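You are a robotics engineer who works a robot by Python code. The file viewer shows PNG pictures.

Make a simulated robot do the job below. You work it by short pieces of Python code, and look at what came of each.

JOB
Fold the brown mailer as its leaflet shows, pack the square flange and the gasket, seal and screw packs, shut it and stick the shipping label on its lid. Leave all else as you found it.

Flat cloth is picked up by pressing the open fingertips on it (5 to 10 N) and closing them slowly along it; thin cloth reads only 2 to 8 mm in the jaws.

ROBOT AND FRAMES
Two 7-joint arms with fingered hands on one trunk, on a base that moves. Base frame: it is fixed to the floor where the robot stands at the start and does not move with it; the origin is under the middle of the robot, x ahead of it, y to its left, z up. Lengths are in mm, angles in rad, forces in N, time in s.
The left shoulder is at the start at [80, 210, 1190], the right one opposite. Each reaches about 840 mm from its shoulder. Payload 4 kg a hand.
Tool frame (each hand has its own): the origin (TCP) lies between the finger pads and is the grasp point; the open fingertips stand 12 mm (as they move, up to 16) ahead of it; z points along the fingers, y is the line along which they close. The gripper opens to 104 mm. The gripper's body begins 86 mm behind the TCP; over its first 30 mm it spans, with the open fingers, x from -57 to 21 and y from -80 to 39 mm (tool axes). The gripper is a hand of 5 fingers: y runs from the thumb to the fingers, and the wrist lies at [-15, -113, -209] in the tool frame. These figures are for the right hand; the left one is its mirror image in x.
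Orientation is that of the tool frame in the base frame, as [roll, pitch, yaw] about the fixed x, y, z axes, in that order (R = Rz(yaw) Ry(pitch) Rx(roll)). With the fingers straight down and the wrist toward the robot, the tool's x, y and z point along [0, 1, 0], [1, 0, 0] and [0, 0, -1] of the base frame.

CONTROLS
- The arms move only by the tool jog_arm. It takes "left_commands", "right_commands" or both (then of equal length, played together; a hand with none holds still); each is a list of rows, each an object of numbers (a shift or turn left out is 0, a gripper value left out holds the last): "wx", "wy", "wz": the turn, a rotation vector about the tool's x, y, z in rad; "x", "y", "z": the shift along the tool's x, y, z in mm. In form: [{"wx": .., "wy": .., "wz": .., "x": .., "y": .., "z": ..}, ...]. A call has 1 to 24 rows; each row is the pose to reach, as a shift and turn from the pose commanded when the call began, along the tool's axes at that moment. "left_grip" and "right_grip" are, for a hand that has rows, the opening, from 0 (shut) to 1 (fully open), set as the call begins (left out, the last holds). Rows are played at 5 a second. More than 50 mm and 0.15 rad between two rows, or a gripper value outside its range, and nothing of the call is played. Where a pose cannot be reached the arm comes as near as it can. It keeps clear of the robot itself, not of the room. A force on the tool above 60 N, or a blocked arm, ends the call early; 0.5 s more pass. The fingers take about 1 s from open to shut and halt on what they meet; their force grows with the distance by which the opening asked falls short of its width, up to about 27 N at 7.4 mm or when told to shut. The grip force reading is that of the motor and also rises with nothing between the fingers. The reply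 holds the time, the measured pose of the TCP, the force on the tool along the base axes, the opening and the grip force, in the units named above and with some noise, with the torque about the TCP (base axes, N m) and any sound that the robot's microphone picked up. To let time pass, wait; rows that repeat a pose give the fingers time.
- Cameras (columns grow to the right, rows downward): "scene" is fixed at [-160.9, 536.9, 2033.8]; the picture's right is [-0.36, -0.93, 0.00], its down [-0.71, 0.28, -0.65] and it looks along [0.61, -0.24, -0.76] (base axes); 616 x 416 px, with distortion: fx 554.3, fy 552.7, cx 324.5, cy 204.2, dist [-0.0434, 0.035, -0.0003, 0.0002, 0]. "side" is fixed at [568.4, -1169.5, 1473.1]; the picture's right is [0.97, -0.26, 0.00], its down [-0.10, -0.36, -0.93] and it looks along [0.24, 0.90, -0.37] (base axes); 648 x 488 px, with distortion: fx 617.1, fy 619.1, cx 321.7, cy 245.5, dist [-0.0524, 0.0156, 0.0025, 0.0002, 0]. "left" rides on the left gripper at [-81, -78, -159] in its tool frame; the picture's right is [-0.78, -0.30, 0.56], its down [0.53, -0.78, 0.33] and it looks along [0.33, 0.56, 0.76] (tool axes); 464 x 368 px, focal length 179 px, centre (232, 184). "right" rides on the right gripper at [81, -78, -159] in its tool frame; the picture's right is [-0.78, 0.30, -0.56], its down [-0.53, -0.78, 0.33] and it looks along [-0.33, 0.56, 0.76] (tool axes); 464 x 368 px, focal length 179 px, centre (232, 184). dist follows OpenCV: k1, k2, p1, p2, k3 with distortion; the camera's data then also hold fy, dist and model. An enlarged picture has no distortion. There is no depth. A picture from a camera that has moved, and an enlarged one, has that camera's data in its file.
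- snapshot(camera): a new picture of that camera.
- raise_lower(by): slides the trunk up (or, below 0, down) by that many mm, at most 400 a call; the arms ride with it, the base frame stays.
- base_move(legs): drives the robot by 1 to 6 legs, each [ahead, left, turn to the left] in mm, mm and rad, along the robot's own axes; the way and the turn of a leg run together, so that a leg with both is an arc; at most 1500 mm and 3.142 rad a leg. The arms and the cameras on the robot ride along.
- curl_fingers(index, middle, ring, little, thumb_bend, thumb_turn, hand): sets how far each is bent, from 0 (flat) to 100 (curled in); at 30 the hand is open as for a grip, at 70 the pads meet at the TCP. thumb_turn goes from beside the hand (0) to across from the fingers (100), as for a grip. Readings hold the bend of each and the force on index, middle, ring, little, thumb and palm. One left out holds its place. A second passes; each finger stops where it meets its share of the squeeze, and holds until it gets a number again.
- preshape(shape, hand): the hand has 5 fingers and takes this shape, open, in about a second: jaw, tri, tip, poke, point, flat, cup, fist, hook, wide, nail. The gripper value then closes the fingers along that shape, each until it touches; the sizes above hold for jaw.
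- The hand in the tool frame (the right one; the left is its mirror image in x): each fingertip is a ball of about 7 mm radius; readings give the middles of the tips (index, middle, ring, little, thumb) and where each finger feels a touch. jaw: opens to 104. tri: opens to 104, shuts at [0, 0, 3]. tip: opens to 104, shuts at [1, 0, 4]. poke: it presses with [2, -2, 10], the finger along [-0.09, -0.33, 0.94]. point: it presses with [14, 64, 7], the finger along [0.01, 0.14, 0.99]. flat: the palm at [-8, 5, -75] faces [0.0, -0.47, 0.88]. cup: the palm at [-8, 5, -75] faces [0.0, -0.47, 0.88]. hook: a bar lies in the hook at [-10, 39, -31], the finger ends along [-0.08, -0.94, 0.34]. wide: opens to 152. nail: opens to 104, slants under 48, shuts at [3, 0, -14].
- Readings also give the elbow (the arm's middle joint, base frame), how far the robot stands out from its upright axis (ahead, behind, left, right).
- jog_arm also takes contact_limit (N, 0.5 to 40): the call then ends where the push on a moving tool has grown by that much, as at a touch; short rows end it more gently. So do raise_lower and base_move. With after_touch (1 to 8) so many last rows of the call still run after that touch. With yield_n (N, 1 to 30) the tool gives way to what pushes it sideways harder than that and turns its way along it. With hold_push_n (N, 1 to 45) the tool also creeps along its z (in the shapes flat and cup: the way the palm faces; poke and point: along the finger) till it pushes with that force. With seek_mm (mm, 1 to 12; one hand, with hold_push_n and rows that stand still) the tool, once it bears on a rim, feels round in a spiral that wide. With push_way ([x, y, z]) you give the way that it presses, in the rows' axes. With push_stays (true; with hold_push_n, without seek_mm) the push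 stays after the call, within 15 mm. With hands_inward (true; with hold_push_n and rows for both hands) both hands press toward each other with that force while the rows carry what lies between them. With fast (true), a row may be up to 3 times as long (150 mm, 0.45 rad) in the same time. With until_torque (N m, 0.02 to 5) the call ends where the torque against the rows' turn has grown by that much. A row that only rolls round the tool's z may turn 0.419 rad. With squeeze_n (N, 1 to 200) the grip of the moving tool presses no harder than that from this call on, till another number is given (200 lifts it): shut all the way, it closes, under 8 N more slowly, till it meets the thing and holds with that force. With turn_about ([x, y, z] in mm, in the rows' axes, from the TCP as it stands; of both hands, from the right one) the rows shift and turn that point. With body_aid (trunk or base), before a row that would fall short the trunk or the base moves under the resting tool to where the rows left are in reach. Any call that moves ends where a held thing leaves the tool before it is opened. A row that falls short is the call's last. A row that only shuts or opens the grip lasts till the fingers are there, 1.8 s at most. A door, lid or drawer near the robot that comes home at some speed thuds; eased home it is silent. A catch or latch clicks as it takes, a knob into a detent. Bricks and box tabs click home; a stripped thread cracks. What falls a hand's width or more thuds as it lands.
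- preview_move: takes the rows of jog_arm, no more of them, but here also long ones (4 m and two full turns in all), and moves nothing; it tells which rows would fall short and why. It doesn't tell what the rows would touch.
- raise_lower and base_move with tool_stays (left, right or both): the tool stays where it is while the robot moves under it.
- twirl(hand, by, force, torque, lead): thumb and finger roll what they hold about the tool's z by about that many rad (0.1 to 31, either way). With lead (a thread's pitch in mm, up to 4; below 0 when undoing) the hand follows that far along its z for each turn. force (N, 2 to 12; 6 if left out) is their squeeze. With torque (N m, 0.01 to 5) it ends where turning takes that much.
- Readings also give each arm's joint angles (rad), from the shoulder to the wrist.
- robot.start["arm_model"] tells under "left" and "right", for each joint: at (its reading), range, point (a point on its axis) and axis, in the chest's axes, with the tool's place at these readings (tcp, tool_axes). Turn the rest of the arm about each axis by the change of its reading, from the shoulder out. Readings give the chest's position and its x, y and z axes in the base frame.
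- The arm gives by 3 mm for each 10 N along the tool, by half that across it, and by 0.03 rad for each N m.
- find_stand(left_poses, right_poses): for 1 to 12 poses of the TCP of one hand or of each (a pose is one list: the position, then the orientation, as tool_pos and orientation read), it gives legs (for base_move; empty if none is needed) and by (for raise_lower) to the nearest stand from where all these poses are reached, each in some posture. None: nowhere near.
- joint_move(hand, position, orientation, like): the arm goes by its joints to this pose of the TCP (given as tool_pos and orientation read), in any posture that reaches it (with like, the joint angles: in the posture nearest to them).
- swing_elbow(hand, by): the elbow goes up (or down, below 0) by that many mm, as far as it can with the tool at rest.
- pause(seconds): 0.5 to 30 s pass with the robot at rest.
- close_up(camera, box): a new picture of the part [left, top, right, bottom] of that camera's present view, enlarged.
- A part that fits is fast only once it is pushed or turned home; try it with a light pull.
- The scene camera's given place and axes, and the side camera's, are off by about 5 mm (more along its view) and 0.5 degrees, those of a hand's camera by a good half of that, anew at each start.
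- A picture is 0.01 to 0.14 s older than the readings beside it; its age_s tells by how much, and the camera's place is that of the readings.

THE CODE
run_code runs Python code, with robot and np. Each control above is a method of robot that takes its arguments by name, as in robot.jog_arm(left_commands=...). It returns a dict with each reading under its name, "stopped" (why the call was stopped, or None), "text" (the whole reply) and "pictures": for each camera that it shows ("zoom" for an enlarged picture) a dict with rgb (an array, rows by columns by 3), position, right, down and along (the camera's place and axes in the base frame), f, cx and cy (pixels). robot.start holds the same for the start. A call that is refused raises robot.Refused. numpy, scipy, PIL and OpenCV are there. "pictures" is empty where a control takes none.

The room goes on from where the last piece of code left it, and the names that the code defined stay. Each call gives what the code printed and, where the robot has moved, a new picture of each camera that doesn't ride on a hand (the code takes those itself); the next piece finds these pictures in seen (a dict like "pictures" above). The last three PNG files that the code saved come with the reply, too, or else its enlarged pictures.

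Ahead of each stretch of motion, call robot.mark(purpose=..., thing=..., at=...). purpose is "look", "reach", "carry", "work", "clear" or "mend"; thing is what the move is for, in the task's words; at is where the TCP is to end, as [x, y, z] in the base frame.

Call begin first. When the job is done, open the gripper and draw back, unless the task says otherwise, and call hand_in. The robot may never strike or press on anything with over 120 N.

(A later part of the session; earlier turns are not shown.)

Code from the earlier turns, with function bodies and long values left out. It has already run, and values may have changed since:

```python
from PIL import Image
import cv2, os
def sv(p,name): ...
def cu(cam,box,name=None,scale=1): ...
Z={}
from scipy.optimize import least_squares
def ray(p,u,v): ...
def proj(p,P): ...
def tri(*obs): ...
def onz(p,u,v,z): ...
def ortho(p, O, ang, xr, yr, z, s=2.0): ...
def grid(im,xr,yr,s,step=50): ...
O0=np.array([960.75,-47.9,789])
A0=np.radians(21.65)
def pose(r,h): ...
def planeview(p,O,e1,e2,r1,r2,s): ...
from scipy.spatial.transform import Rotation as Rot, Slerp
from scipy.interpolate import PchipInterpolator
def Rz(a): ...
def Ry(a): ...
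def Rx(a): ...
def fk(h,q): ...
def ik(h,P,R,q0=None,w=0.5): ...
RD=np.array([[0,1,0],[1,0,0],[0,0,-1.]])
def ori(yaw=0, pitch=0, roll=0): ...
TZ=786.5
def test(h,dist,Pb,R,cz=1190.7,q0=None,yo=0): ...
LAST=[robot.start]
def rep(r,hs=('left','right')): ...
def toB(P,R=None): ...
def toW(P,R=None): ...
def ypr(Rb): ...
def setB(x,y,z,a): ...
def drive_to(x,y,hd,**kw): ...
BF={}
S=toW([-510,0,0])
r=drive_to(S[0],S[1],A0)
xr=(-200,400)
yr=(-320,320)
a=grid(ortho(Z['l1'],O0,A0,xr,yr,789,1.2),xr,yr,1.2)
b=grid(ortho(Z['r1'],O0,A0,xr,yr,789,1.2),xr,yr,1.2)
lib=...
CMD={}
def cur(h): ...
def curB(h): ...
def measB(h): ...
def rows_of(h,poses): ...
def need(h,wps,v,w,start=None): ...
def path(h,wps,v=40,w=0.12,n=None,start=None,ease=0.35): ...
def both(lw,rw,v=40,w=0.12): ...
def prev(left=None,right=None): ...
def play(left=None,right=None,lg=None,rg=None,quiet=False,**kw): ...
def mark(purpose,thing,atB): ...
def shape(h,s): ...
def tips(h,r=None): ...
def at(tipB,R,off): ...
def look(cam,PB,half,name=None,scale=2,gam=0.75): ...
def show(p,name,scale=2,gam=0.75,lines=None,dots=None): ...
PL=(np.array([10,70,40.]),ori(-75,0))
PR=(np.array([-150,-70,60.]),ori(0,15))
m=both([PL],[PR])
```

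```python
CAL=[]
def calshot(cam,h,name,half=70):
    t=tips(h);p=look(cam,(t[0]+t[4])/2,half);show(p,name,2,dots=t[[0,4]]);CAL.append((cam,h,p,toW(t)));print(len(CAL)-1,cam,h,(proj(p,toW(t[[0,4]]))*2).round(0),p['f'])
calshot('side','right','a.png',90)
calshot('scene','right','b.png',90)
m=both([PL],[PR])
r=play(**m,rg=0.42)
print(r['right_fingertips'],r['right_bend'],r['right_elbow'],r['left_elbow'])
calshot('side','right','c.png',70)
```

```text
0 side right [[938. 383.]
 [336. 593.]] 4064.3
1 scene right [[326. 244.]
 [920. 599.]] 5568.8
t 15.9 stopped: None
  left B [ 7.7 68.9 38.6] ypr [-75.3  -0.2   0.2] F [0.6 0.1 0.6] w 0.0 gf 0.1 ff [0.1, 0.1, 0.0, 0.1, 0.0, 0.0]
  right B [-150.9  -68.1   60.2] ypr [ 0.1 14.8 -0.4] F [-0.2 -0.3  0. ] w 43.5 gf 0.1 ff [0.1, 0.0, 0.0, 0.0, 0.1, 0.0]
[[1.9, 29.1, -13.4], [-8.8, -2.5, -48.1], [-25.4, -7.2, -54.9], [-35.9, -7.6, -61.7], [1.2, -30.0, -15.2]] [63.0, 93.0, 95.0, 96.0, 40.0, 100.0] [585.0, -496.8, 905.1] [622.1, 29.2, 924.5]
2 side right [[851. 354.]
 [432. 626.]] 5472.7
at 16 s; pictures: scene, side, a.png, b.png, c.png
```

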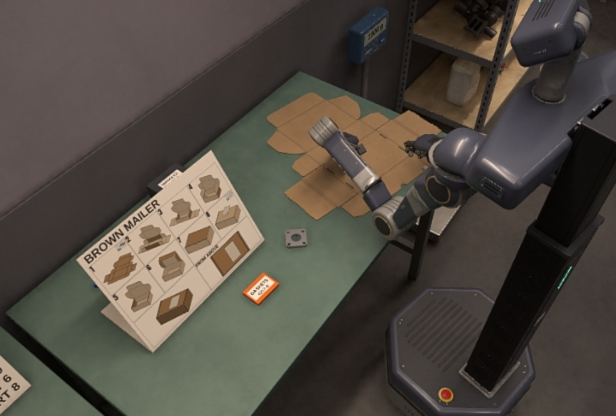

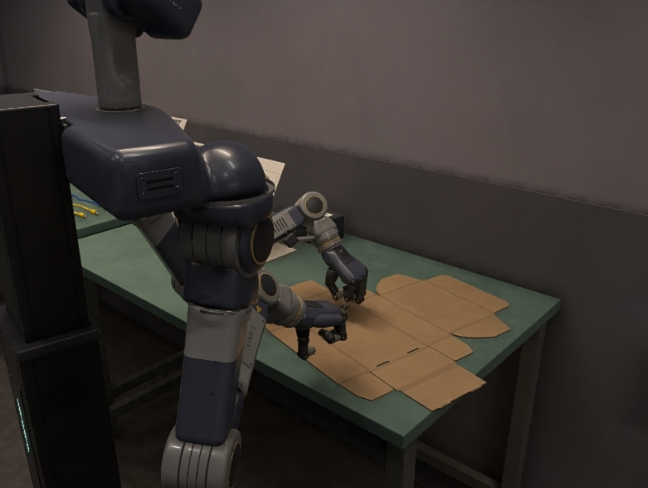

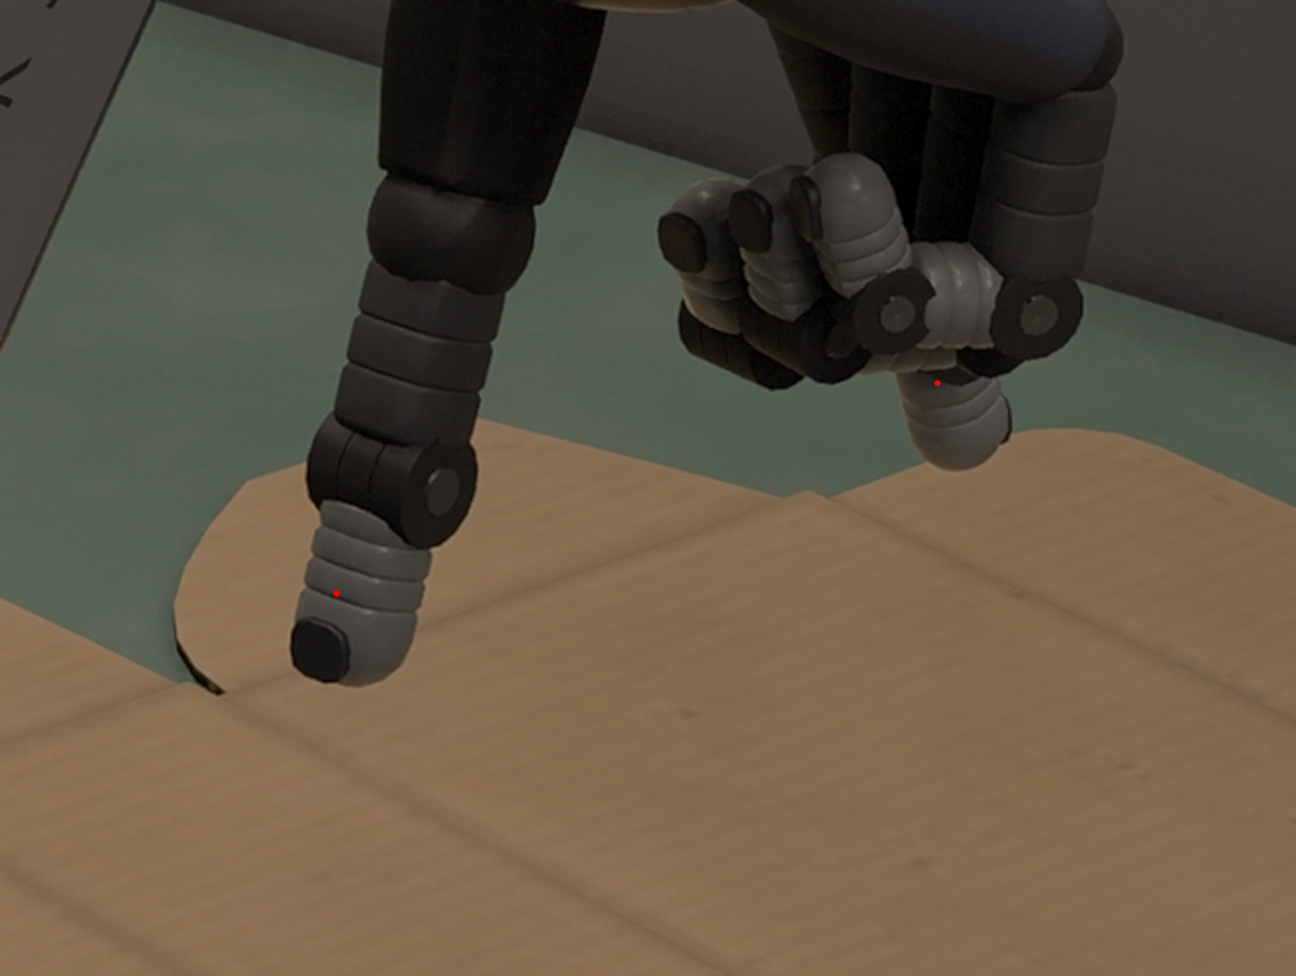

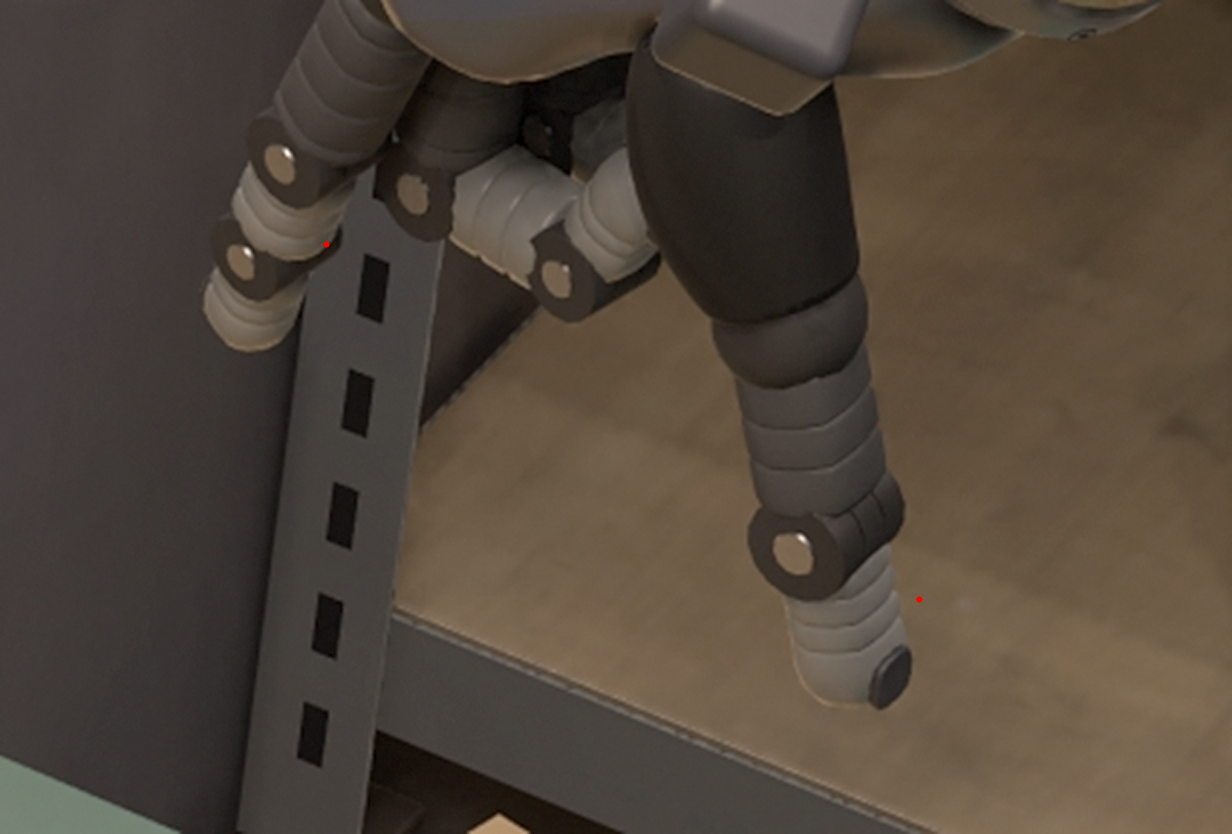

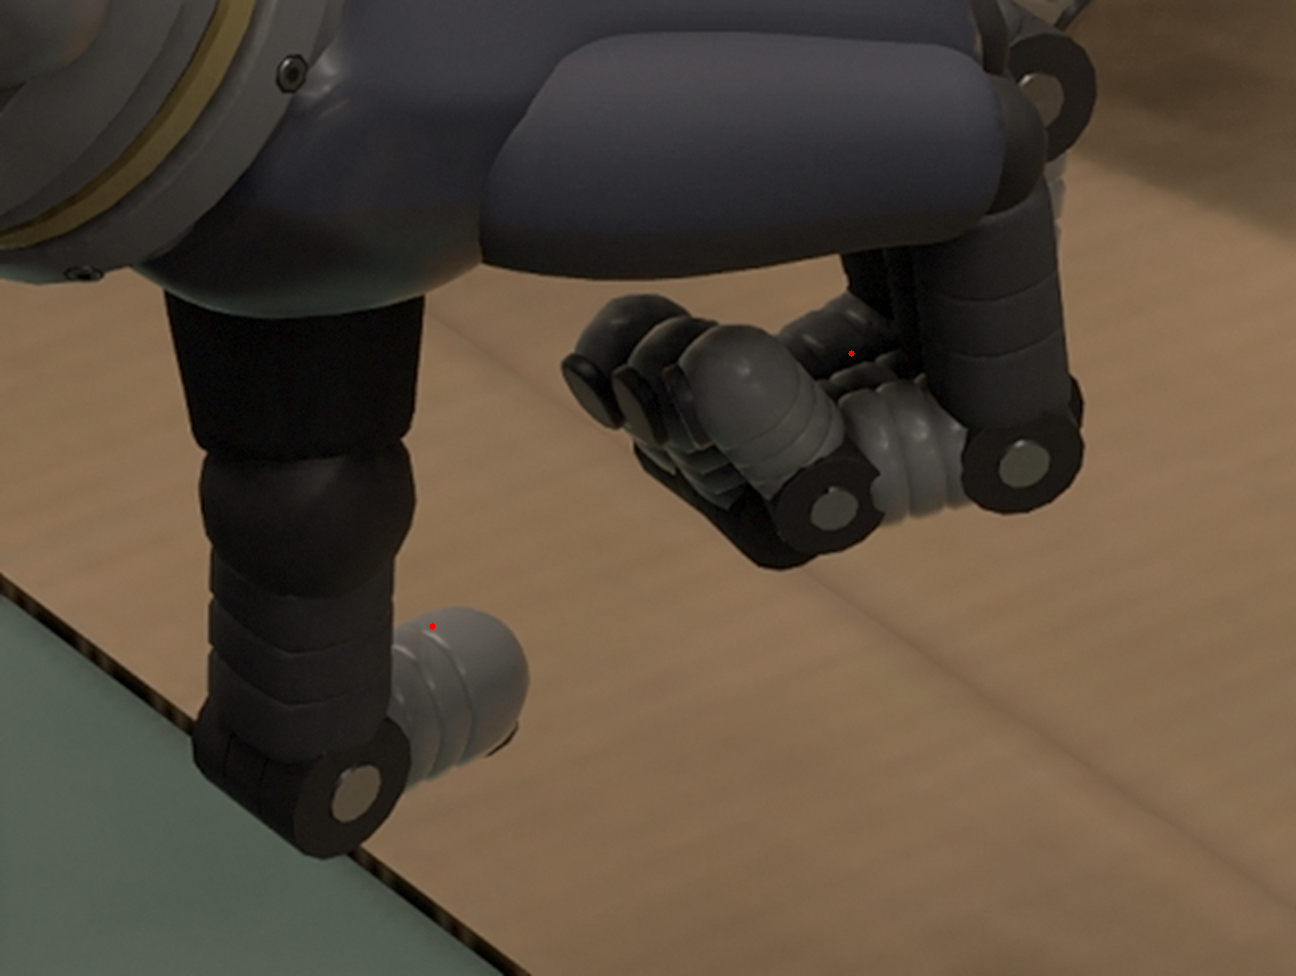

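```python
mark('work','brown mailer',[10,70,15])
r=play(left=path('left',[(np.array([10,70,8.]),ori(-75,0))],v=3,ease=0),contact_limit=4)
print(r['text'][:400]);print(tips('left'))
```

```text
off left 19.6 0.007
t 17.7 stopped: stopped in row 7 (left hand): the force on the tool changed by as much as was asked; the commanded pose now lies on the row's line, as far along as the tool got
  left B [ 6.8 69.4 27.3] ypr [-75.3  -0.1   0.2] F [ 0.4  0.9 -0.8] w 0.0 gf 0.1 ff [0.2, 0.0, 0.0, 0.0, 0.1, 0.1]
time_s: 17.7
left_tool_pos: [941.5, 19.1, 813.8]
left_orientation: [-3.14, -0.003, 0.634]
left_force: [0.0, 1.0, -0.8]
left_torque: [-0.04, 0.01, -0.02]
left_grip_width: 0.0
left_grip_force: 0.1
left_shape: poke
left_bend: [71.0, 93.0, 95.0, 96.0, 100.0, 100.0]
left_finger forces: [0.2, 0.0, 0.0, 0.0, 0.1, 0.1]
left_fingertips: [[-3.0, -1.1, 2.6], [9.2, -4.1, -46.5], [24.7, -7.4, -54.9], [37.1, -9
[[ 3.65 69.69 24.69]
 [14.57 75.57 73.83]
 [28.71 82.67 82.29]
 [40.28 87.34 88.63]
 [ 0.57 70.67 68.79]]
at 18 s; pictures: scene, side
```

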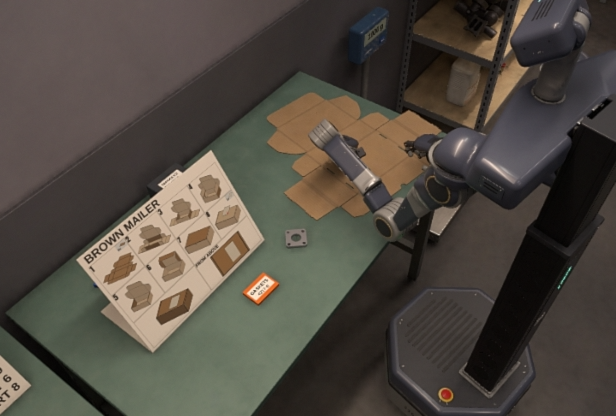

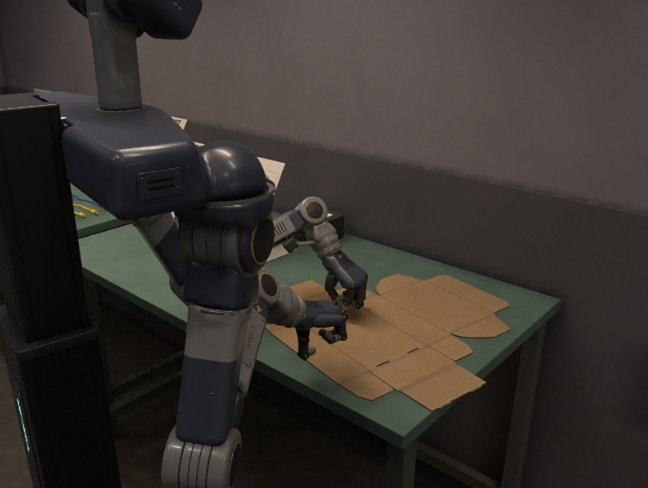

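```python
def hold(h,n,rows=4,stay=True,way=None):
    P,R=pose(LAST[0],h);w=R.T@(np.array([0,0,-1.]) if way is None else BF['R']@np.array(way,float))
    kw={h+'_commands':[dict(x=0,y=0,z=0)]*rows,'hold_push_n':n,'push_way':[float(x) for x in w]}
    if stay: kw['push_stays']=True
    r=robot.jog_arm(**kw);CMD[h]=None;rep(r,[h]);return r
r=hold('left',10,5)
print(r['text']);print(tips('left'))
calshot('side','left','a.png',70)
Z['l2']=cu('left',[0,0,464,368],'b.png',2.5)
Z['r2']=cu('right',[0,0,464,368],'c.png',2.5)
```

```text
t 19.2 stopped: None
  left B [ 8.3 67.3 26.5] ypr [-75.3   0.2   0.1] F [-1.2 -1.4 11. ] w 0.0 gf 0.0 ff [10.8, 0.0, 0.0, 0.0, 0.1, 0.0]
time_s: 19.2
left_tool_pos: [943.6, 17.7, 813.0]
left_orientation: [3.138, -0.002, 0.635]
left_force: [-0.6, -1.7, 11.0]
left_mean force: [0.18, -0.95, 8.68]
left_still pressing with: 10
left_torque: [-0.06, 0.01, -0.04]
left_grip_width: 0.0
left_grip_force: 0.0
left_shape: poke
left_bend: [71.0, 93.0, 95.0, 96.0, 100.0, 100.0]
left_finger forces: [10.8, 0.0, 0.0, 0.0, 0.1, 0.0]
left_fingertips: [[-2.8, -1.8, 2.1], [9.2, -4.1, -46.5], [24.7, -7.4, -54.9], [37.1, -9.0, -61.2], [-6.2, -3.4, -41.6]]
left_touch: [[-5.1, 1.3, 9.7], -, -, -, -]
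left_joint angles: [-0.052, 0.546, 0.003, 1.293, 0.613, -1.606, -1.173]
left_elbow: [614.9, 23.1, 925.9]
right_tool_pos: [845.4, -167.2, 846.8]
right_orientation: [2.882, 0.006, 1.948]
right_force: [-0.4, 0.3, 0.7]
right_mean force: [-0.09, -0.1, -0.19]
right_torque: [-0.02, 0.0, -0.01]
right_grip_width: 43.5
right_grip_force: 0.0
right_shape: nail
right_bend: [63.0, 93.0, 95.0, 96.0, 40.0, 100.0]
right_finger forces: [0.0, 0.0, 0.0, 0.0, 0.0, 0.0]
right_fingertips: [[1.9, 29.1, -13.4], [-8.8, -2.5, -48.1], [-25.4, -7.2, -54.9], [-35.9, -7.6, -61.7], [1.2, -30.0, -15.2]]
right_joint angles: [-0.553, -0.288, -0.253, 2.168, -0.705, -1.222, 0.784]
right_elbow: [585.0, -496.8, 905.1]
left joints allow a turn about the tool's z of: [1.92, -4.014]
trunk travel left (down, up): [-565.0, 275.0]
robot x, y, heading: [492.0, -243.4, 0.38]
stands out: [584.0, 270.0, 278.0, 341.0]
chest position: [491.6, -243.8, 1190.5]
chest axes: [[0.9283, 0.3718, -0.0006], [-0.3718, 0.9283, 0.0003], [0.0007, -0.0001, 1.0]]
[[ 5.1  68.32 24.39]
 [15.98 73.74 73.  ]
 [30.11 80.9  81.42]
 [41.68 85.62 87.74]
 [ 1.28 69.13 68.08]]
3 side left [[670. 661.]
 [643. 306.]] 6451.9
at 19 s; pictures: scene, side, a.png, b.png, c.png
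```

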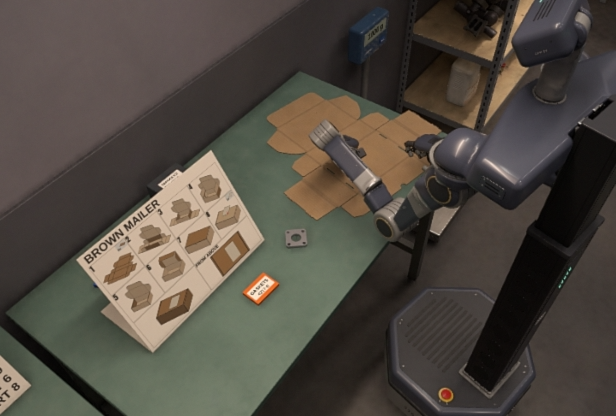

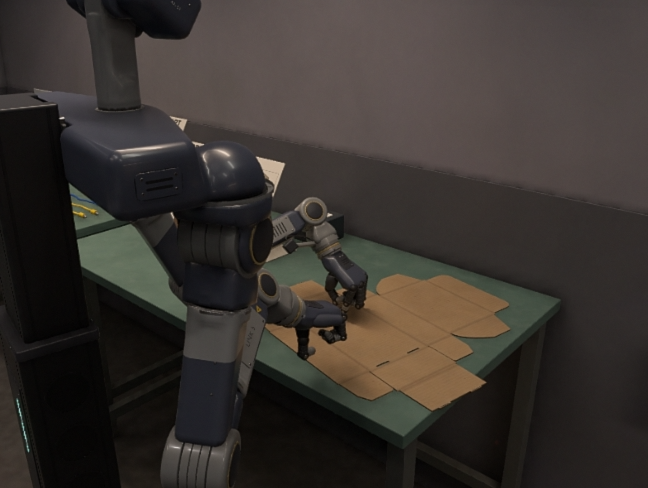

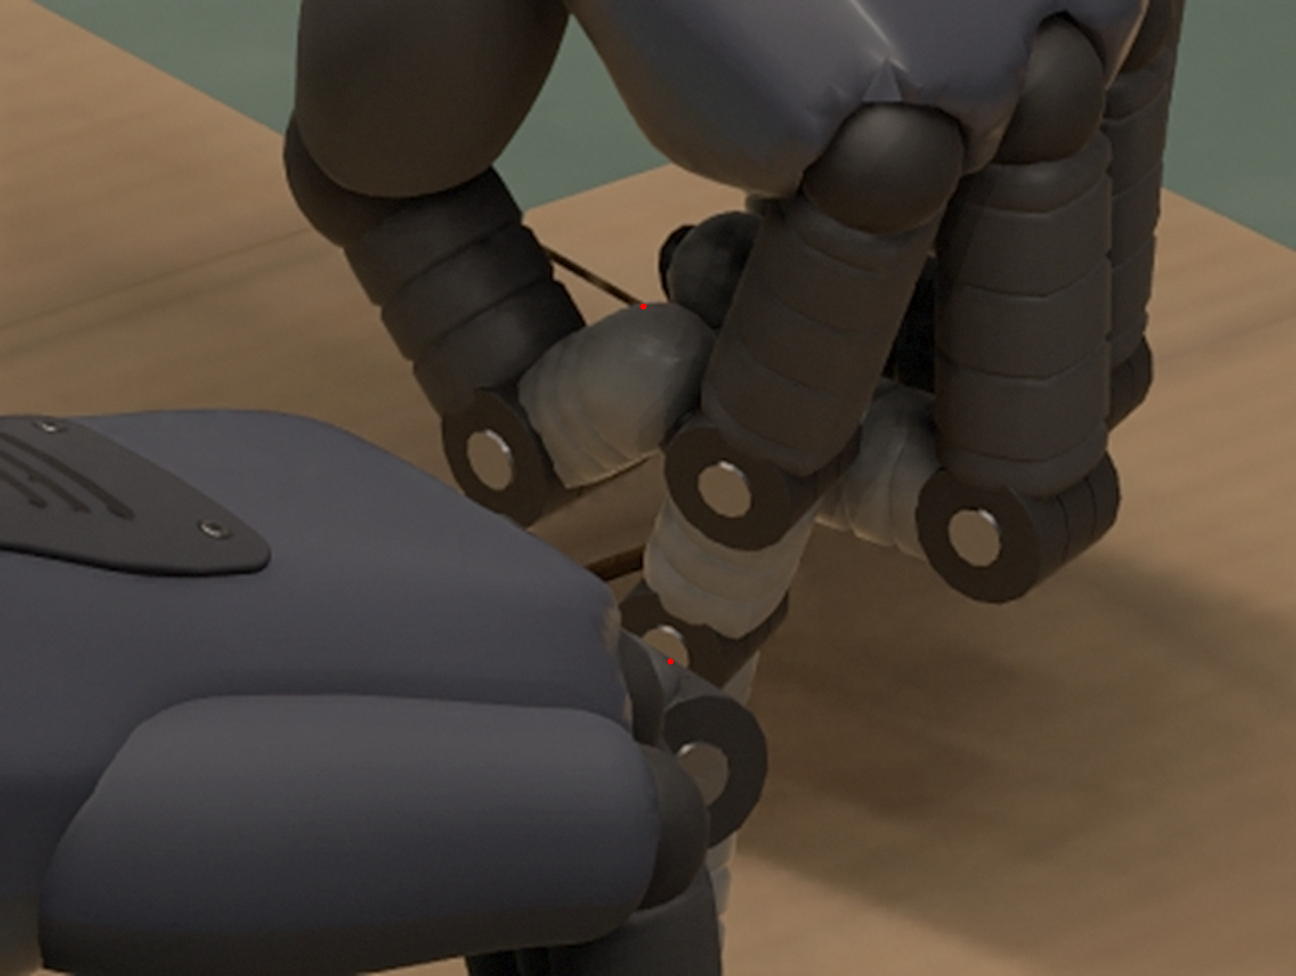

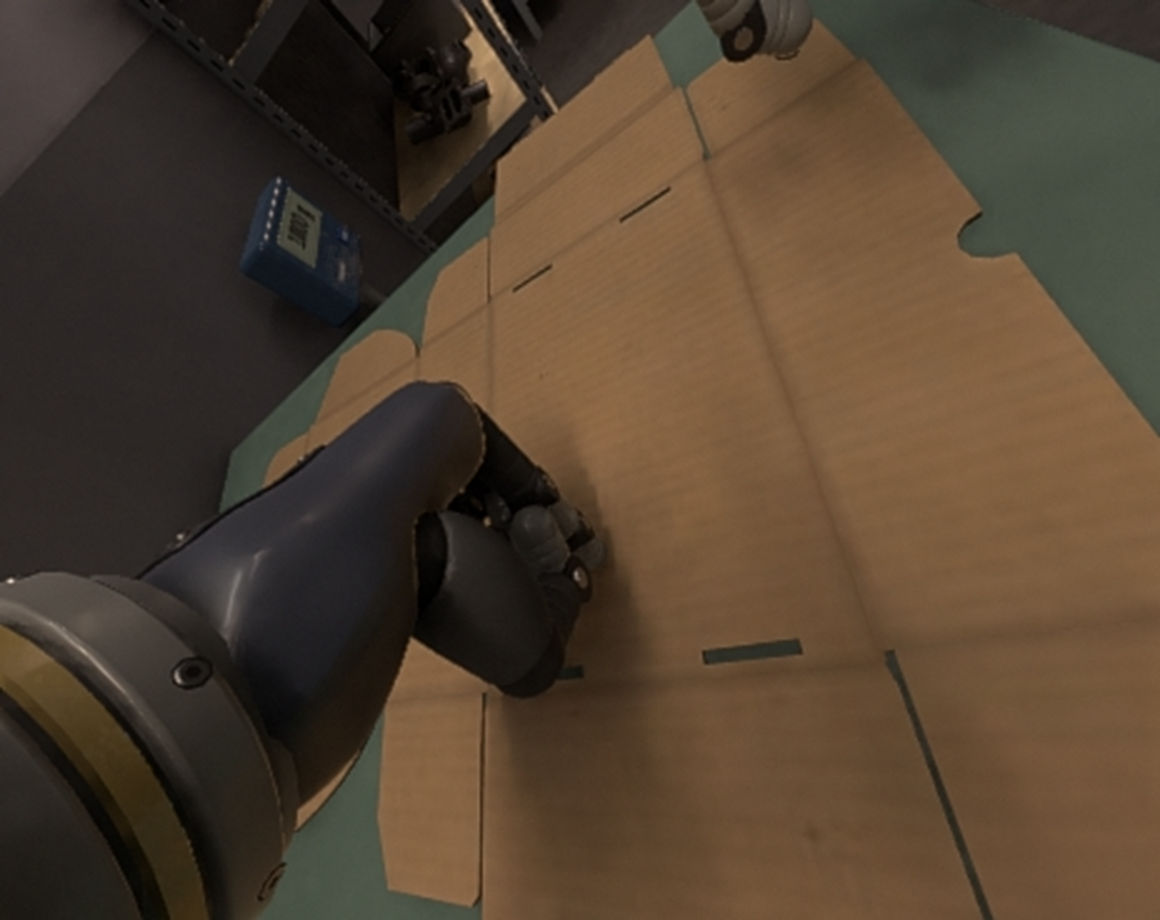

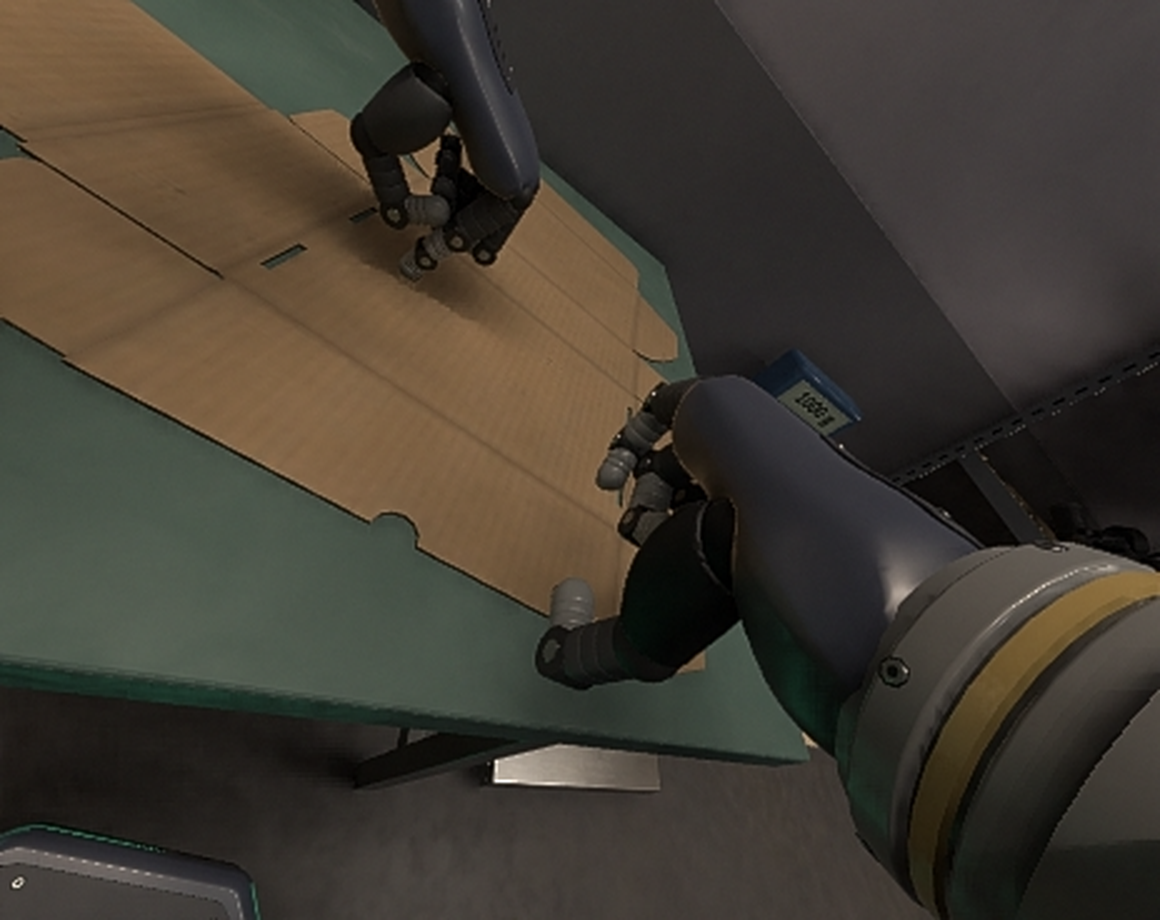

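```python
FE={'F':(-80.5,123),'B':(82,123),'Tf':(-73,285),'Tb':(75,285),'W':(282,183),'Lh':(159,115),'Fw':(-156,123),'N':(-156,10),'Sf':(-42,119),'Sb':(42,119)}
import re
OB={'s1':('scene',2,"F_L(631,654), F_R(943,429), B_L(421,493), B_R(732,288), Tf_L(397,806), Tb_L(208,650), Tf_R(1112,293), Tb_R(923,175), W_L(109,361), W_R(564,90), Lh_L(339,415), Lh_R(628,231), Fw_L(736,733), Fw_R(1044,500), N_L(882,623), N_R(909,602), Sf_L(585,608), Sb_L(476,526), Sf_R(884,397), Sb_R(776,325)"),
'd1':('side',2,"F_L(228,398), F_R(572,637), B_L(495,305), B_R(851,514), Tf_L(63,273), Tb_L(294,201), Tf_R(871,825), Tb_R(1131,688), W_L(707,171), W_R(1248,434), Lh_L(622,272), Lh_R(959,455), Fw_L(93,446), Fw_R(426,699), N_L(232,550), N_R(263,574), Sf_L(300,378), Sb_L(438,330), Sf_R(634,599), Sb_R(780,536)"),
'l1':('left',2.5,"F_L(756,548), B_L(606,366), B_R(1034,48), Tf_L(490,685), Tb_L(419,514), W_L(442,282), Lh_L(566,299), Lh_R(905,26), Fw_L(869,679), Sf_L(721,490), Sb_L(643,397), Sb_R(1098,77)"),
'r1':('right',2.5,"B_L(134,266), B_R(456,466), F_R(339,660), W_L(254,99), W_R(579,356), Lh_L(230,219), Lh_R(486,398), Fw_R(261,797), N_R(19,729), Sb_L(86,305), Sb_R(428,501), Sf_R(368,600)"),
'l2':('left',2.5,"F_L(889,651), F_R(707,159), B_L(485,692), B_R(490,301), Tf_R(651,36), Fw_R(863,59), N_R(983,213), N_L(1017,254), Sf_L(752,652), Sf_R(645,204), Sb_R(532,278)"),
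'r2':('right',2.5,"F_L(221,275), Fw_L(62,359), N_L(370,521), N_R(416,546), Sf_L(284,256)")}
obs=[]
for k,(cam,s,t) in OB.items():
    for f,sd,u,v in re.findall(r'(\w+)_([LR])\((\d+),(\d+)\)',t): obs.append((k,cam,f,1 if sd=='L' else -1,int(u)/s,int(v)/s))
tr=toW(tips('right'));tl=toW(tips('left'))
fo=[(CAL[0][2],'side',CAL[0][3][4],356/2,627/2),(CAL[0][2],'side',CAL[0][3][0],957/2,420/2),(CAL[1][2],'scene',CAL[1][3][4],850/2,652/2),(CAL[1][2],'scene',CAL[1][3][0],251/2,305/2),(CAL[2][2],'side',CAL[2][3][4],456/2,679/2),(CAL[3][2],'side',CAL[3][3][4],655/2,367/2),
(Z['r2'],'right',tr[4],573/2.5,600/2.5),(Z['r2'],'right',tr[0],613/2.5,474/2.5),(Z['r2'],'right',tl[0],412/2.5,266/2.5),(Z['l2'],'left',tl[0],589/2.5,553/2.5)]
def corr(p,c):
    q=dict(p);A=np.array([p['right'],p['down'],p['along']]).T
    A=Rot.from_matrix(A).as_matrix()
    q['position']=np.array(p['position'])+A@c[:3];A2=A@Rot.from_rotvec(c[3:6]).as_matrix()
    q['right'],q['down'],q['along']=A2.T;return q
cams=['scene','side','left','right'];fk_=list(FE);pk=['l1','r1','l2','r2']
def unpack(x):
    C={c:x[6*i:6*i+6] for i,c in enumerate(cams)};b=x[24:28];F={f:x[28+2*i:30+2*i] for i,f in enumerate(fk_)}
    N={k:x[48+6*i:54+6*i] for i,k in enumerate(pk)};return C,b,F,N
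def res(x):
    C,b,F,N=unpack(x);out=[];PC={k:corr(Z[k],C[OB[k][0]]+N.get(k,0)) for k in OB}
    for k,cam,f,sg,u,v in obs:
        P=b[:3]+Rz(b[3])@np.array([F[f][0],sg*F[f][1],0]);out+=list((proj(PC[k],P)[0]-(u,v))/0.7)
    for p,cam,P,u,v in fo:
        q=corr(p,C[cam]);d=(P-q['position'])@q['along'];out+=list((proj(q,P)[0]-(u,v))*d/q['f']/1.2)
    for c in cams:
        s=1 if c in('scene','side') else .55
        out+=list(C[c]/(s*np.array([4,4,8,.007,.007,.007])))
    for k in pk: out+=list(N[k]/np.array([.5,.5,.5,.002,.002,.002]))
    out+=[(b[2]-803.2)/0.5,(F['Sf'][0]+F['Sb'][0])/0.1]
    return np.array(out)
x0=np.r_[np.zeros(24),O0[:2],803,A0,np.array([FE[f] for f in fk_]).ravel(),np.zeros(24)]
s=least_squares(res,x0,loss='soft_l1',x_scale='jac');CC,b,F,N=unpack(s.x)
print('rms',np.sqrt((res(s.x)**2).mean()));print(b,np.degrees(b[3]))
for c in cams: print(c,CC[c][:3],np.degrees(CC[c][3:]))
print({f:F[f].round(1).tolist() for f in F})
print(res(s.x)[2*len(obs):2*len(obs)+2*len(fo)])
```

```text
rms 0.4949901868936702
[955.41 -55.91 802.62   0.37] 21.411413054797666
scene [-1.46 -1.97  0.03] [0.22 0.37 0.13]
side [-2.23 -0.94  5.19] [ 0.2  -0.   -0.16]
left [ 1.46 -2.58  1.41] [ 0.2   0.27 -0.14]
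right [-1.53 -0.96 -4.8 ] [-0.04 -0.02  0.09]
{'F': [-80.5, 123.9], 'B': [81.1, 123.6], 'Tf': [-73.0, 283.5], 'Tb': [72.8, 283.8], 'W': [279.3, 181.6], 'Lh': [157.7, 115.6], 'Fw': [-155.3, 122.9], 'N': [-155.6, 11.0], 'Sf': [-41.8, 119.2], 'Sb': [41.8, 119.3]}
[-0.06  0.87  0.29  0.58 -0.1   0.36  0.65 -0.49 -0.79  0.31  0.72 -0.01 -0.11 -0.07 -1.46  0.24 -0.03 -0.14  0.39 -1.14]
at 19 s; pictures: none, as the robot has not moved
```

```python
lib=r'''
def cc(p,cam):
    q=corr(p,CC[cam]);q['cam']=cam;return q
def snap(cam): return cc(robot.snapshot(camera=cam)['pictures'][cam],cam)
def look(cam,PB,half,name=None,scale=2,gam=0.75,**kw):
    p0=snap(cam);P=toW(PB);u,v=proj(p0,P)[0]
    d=(P-p0['position'])@p0['along'];hw=half*p0['f']/d;H,W=p0['rgb'].shape[:2];hh=hw*H/W
    hw=min(hw,W/2);hh=min(hh,H/2);u=np.clip(u,hw,W-hw);v=np.clip(v,hh,H-hh)
    p=cc(robot.close_up(camera=cam,box=[int(round(x)) for x in (u-hw,v-hh,u+hw,v+hh)])['pictures']['zoom'],cam)
    if name: show(p,name,scale,gam,**kw)
    return p
def topview(p,xr,yr,z,s=2,step=50): return grid(ortho(p,BF['O'],BF['a'],xr,yr,BF['O'][2]+z,s),xr,yr,s,step)
'''
exec(lib); open('lib4.py','w').write(lib)
setB(b[0],b[1],800.0,b[3]);BF0=dict(BF)
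Image.fromarray(topview(cc(Z['s1'],'scene'),(-170,400),(-20,310),2.7,2.5,10)).save('a.png')
t=tips('right');print(t,measB('right')[0])
p=look('right',t[4],28,'b.png',2,dots=t[[4]])
p=look('right',t[0],28,'c.png',2,dots=t[[0]])
```

```text
[[-118.37  -61.34   67.21]
 [-157.78  -72.02   92.7 ]
 [-164.01  -88.61   98.16]
 [-166.1   -99.08  104.7 ]
 [-175.94  -62.32   53.78]] [-143.04  -63.44   46.8 ]
at 19 s; pictures: a.png, b.png, c.png
```

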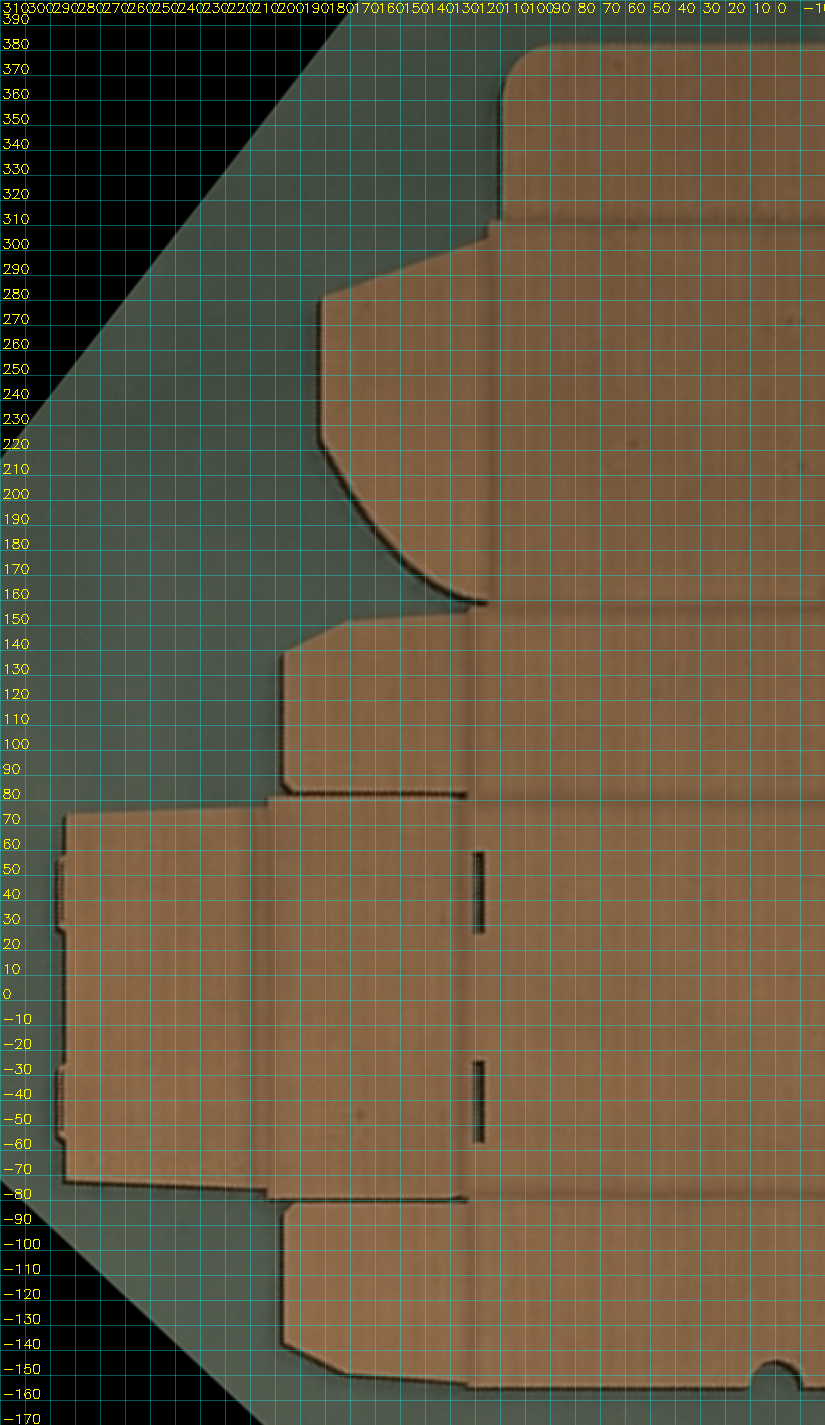

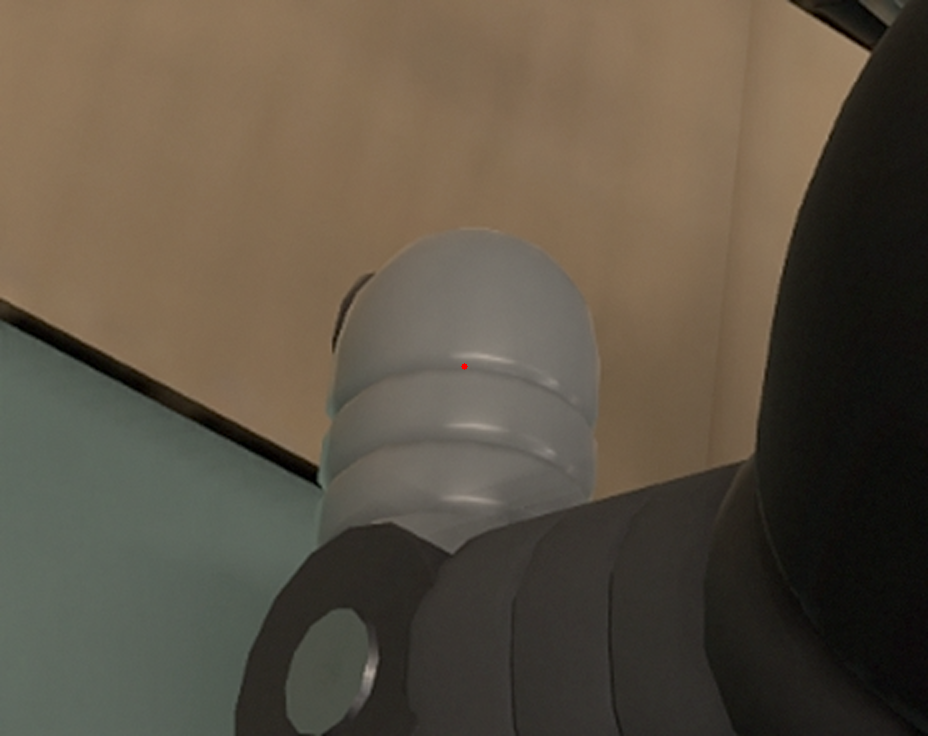

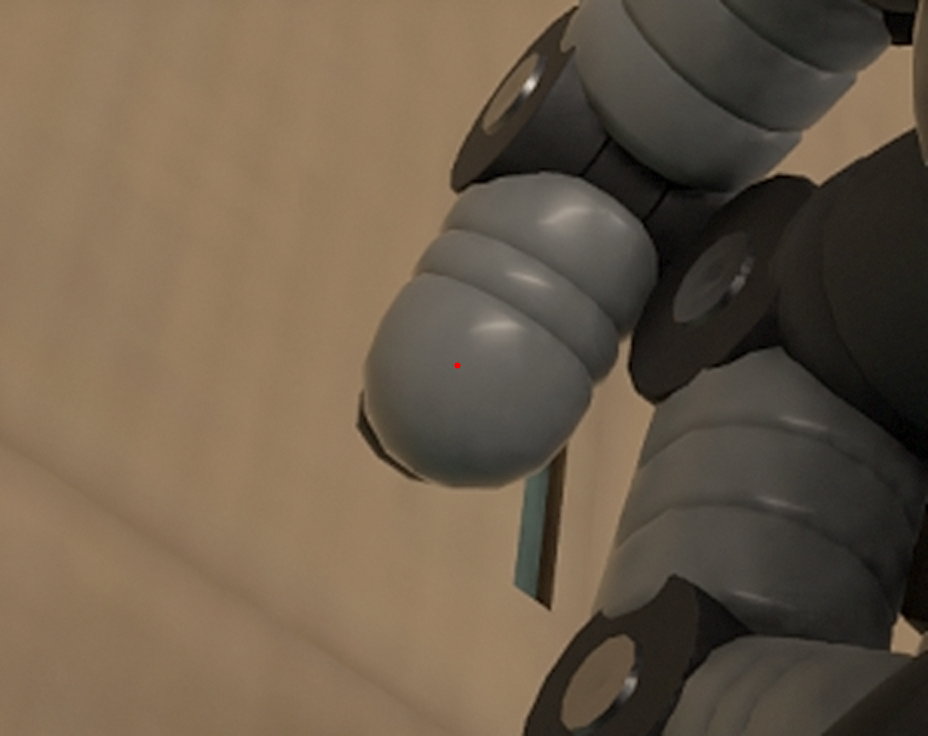

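```python
mark('reach','brown mailer front wall',[-132,-63,8])
R1=ori(0,4)
r=play(right=path('right',[at((-168,-63,24),R1,(1,-38,-8))],v=15),rg=0.58)
print(r['right_fingertips'],r['right_bend']);t=tips('right');print(t)
p=look('side',t[4]+[25,0,5],60,'a.png',2,dots=t[[0,4]])
P,R=pose(r,'right')
Image.fromarray(planeview(look('side',t[4],45),toW(t[4]),BF['R'][:,0],np.array([0,0,-1.]),(-35,35),(-35,30),12)).save('b.png')
p=look('right',(t[4]+t[0])/2,70,'c.png',2,dots=t[[0,4]])
```

```text
t 20.2 stopped: None
  right B [-129.1  -60.7   19.8] ypr [-0.1  3.8 -0.5] F [ 0.7 -0.6  0. ] w 60.2 gf 0.1 ff [0.0, 0.1, 0.0, 0.0, 0.0, 0.0]
[[-0.6, 37.3, -5.3], [-8.8, -2.5, -48.1], [-25.4, -7.2, -54.9], [-35.9, -7.6, -61.7], [-0.1, -38.0, -5.9]] [50.0, 93.0, 95.0, 96.0, 38.0, 100.0]
[[ -92.2   -61.29   27.57]
 [-134.78  -69.06   67.7 ]
 [-139.96  -85.59   74.3 ]
 [-140.84  -96.04   81.14]
 [-167.37  -60.63   23.16]]
at 20 s; pictures: scene, side, a.png, b.png, c.png
```

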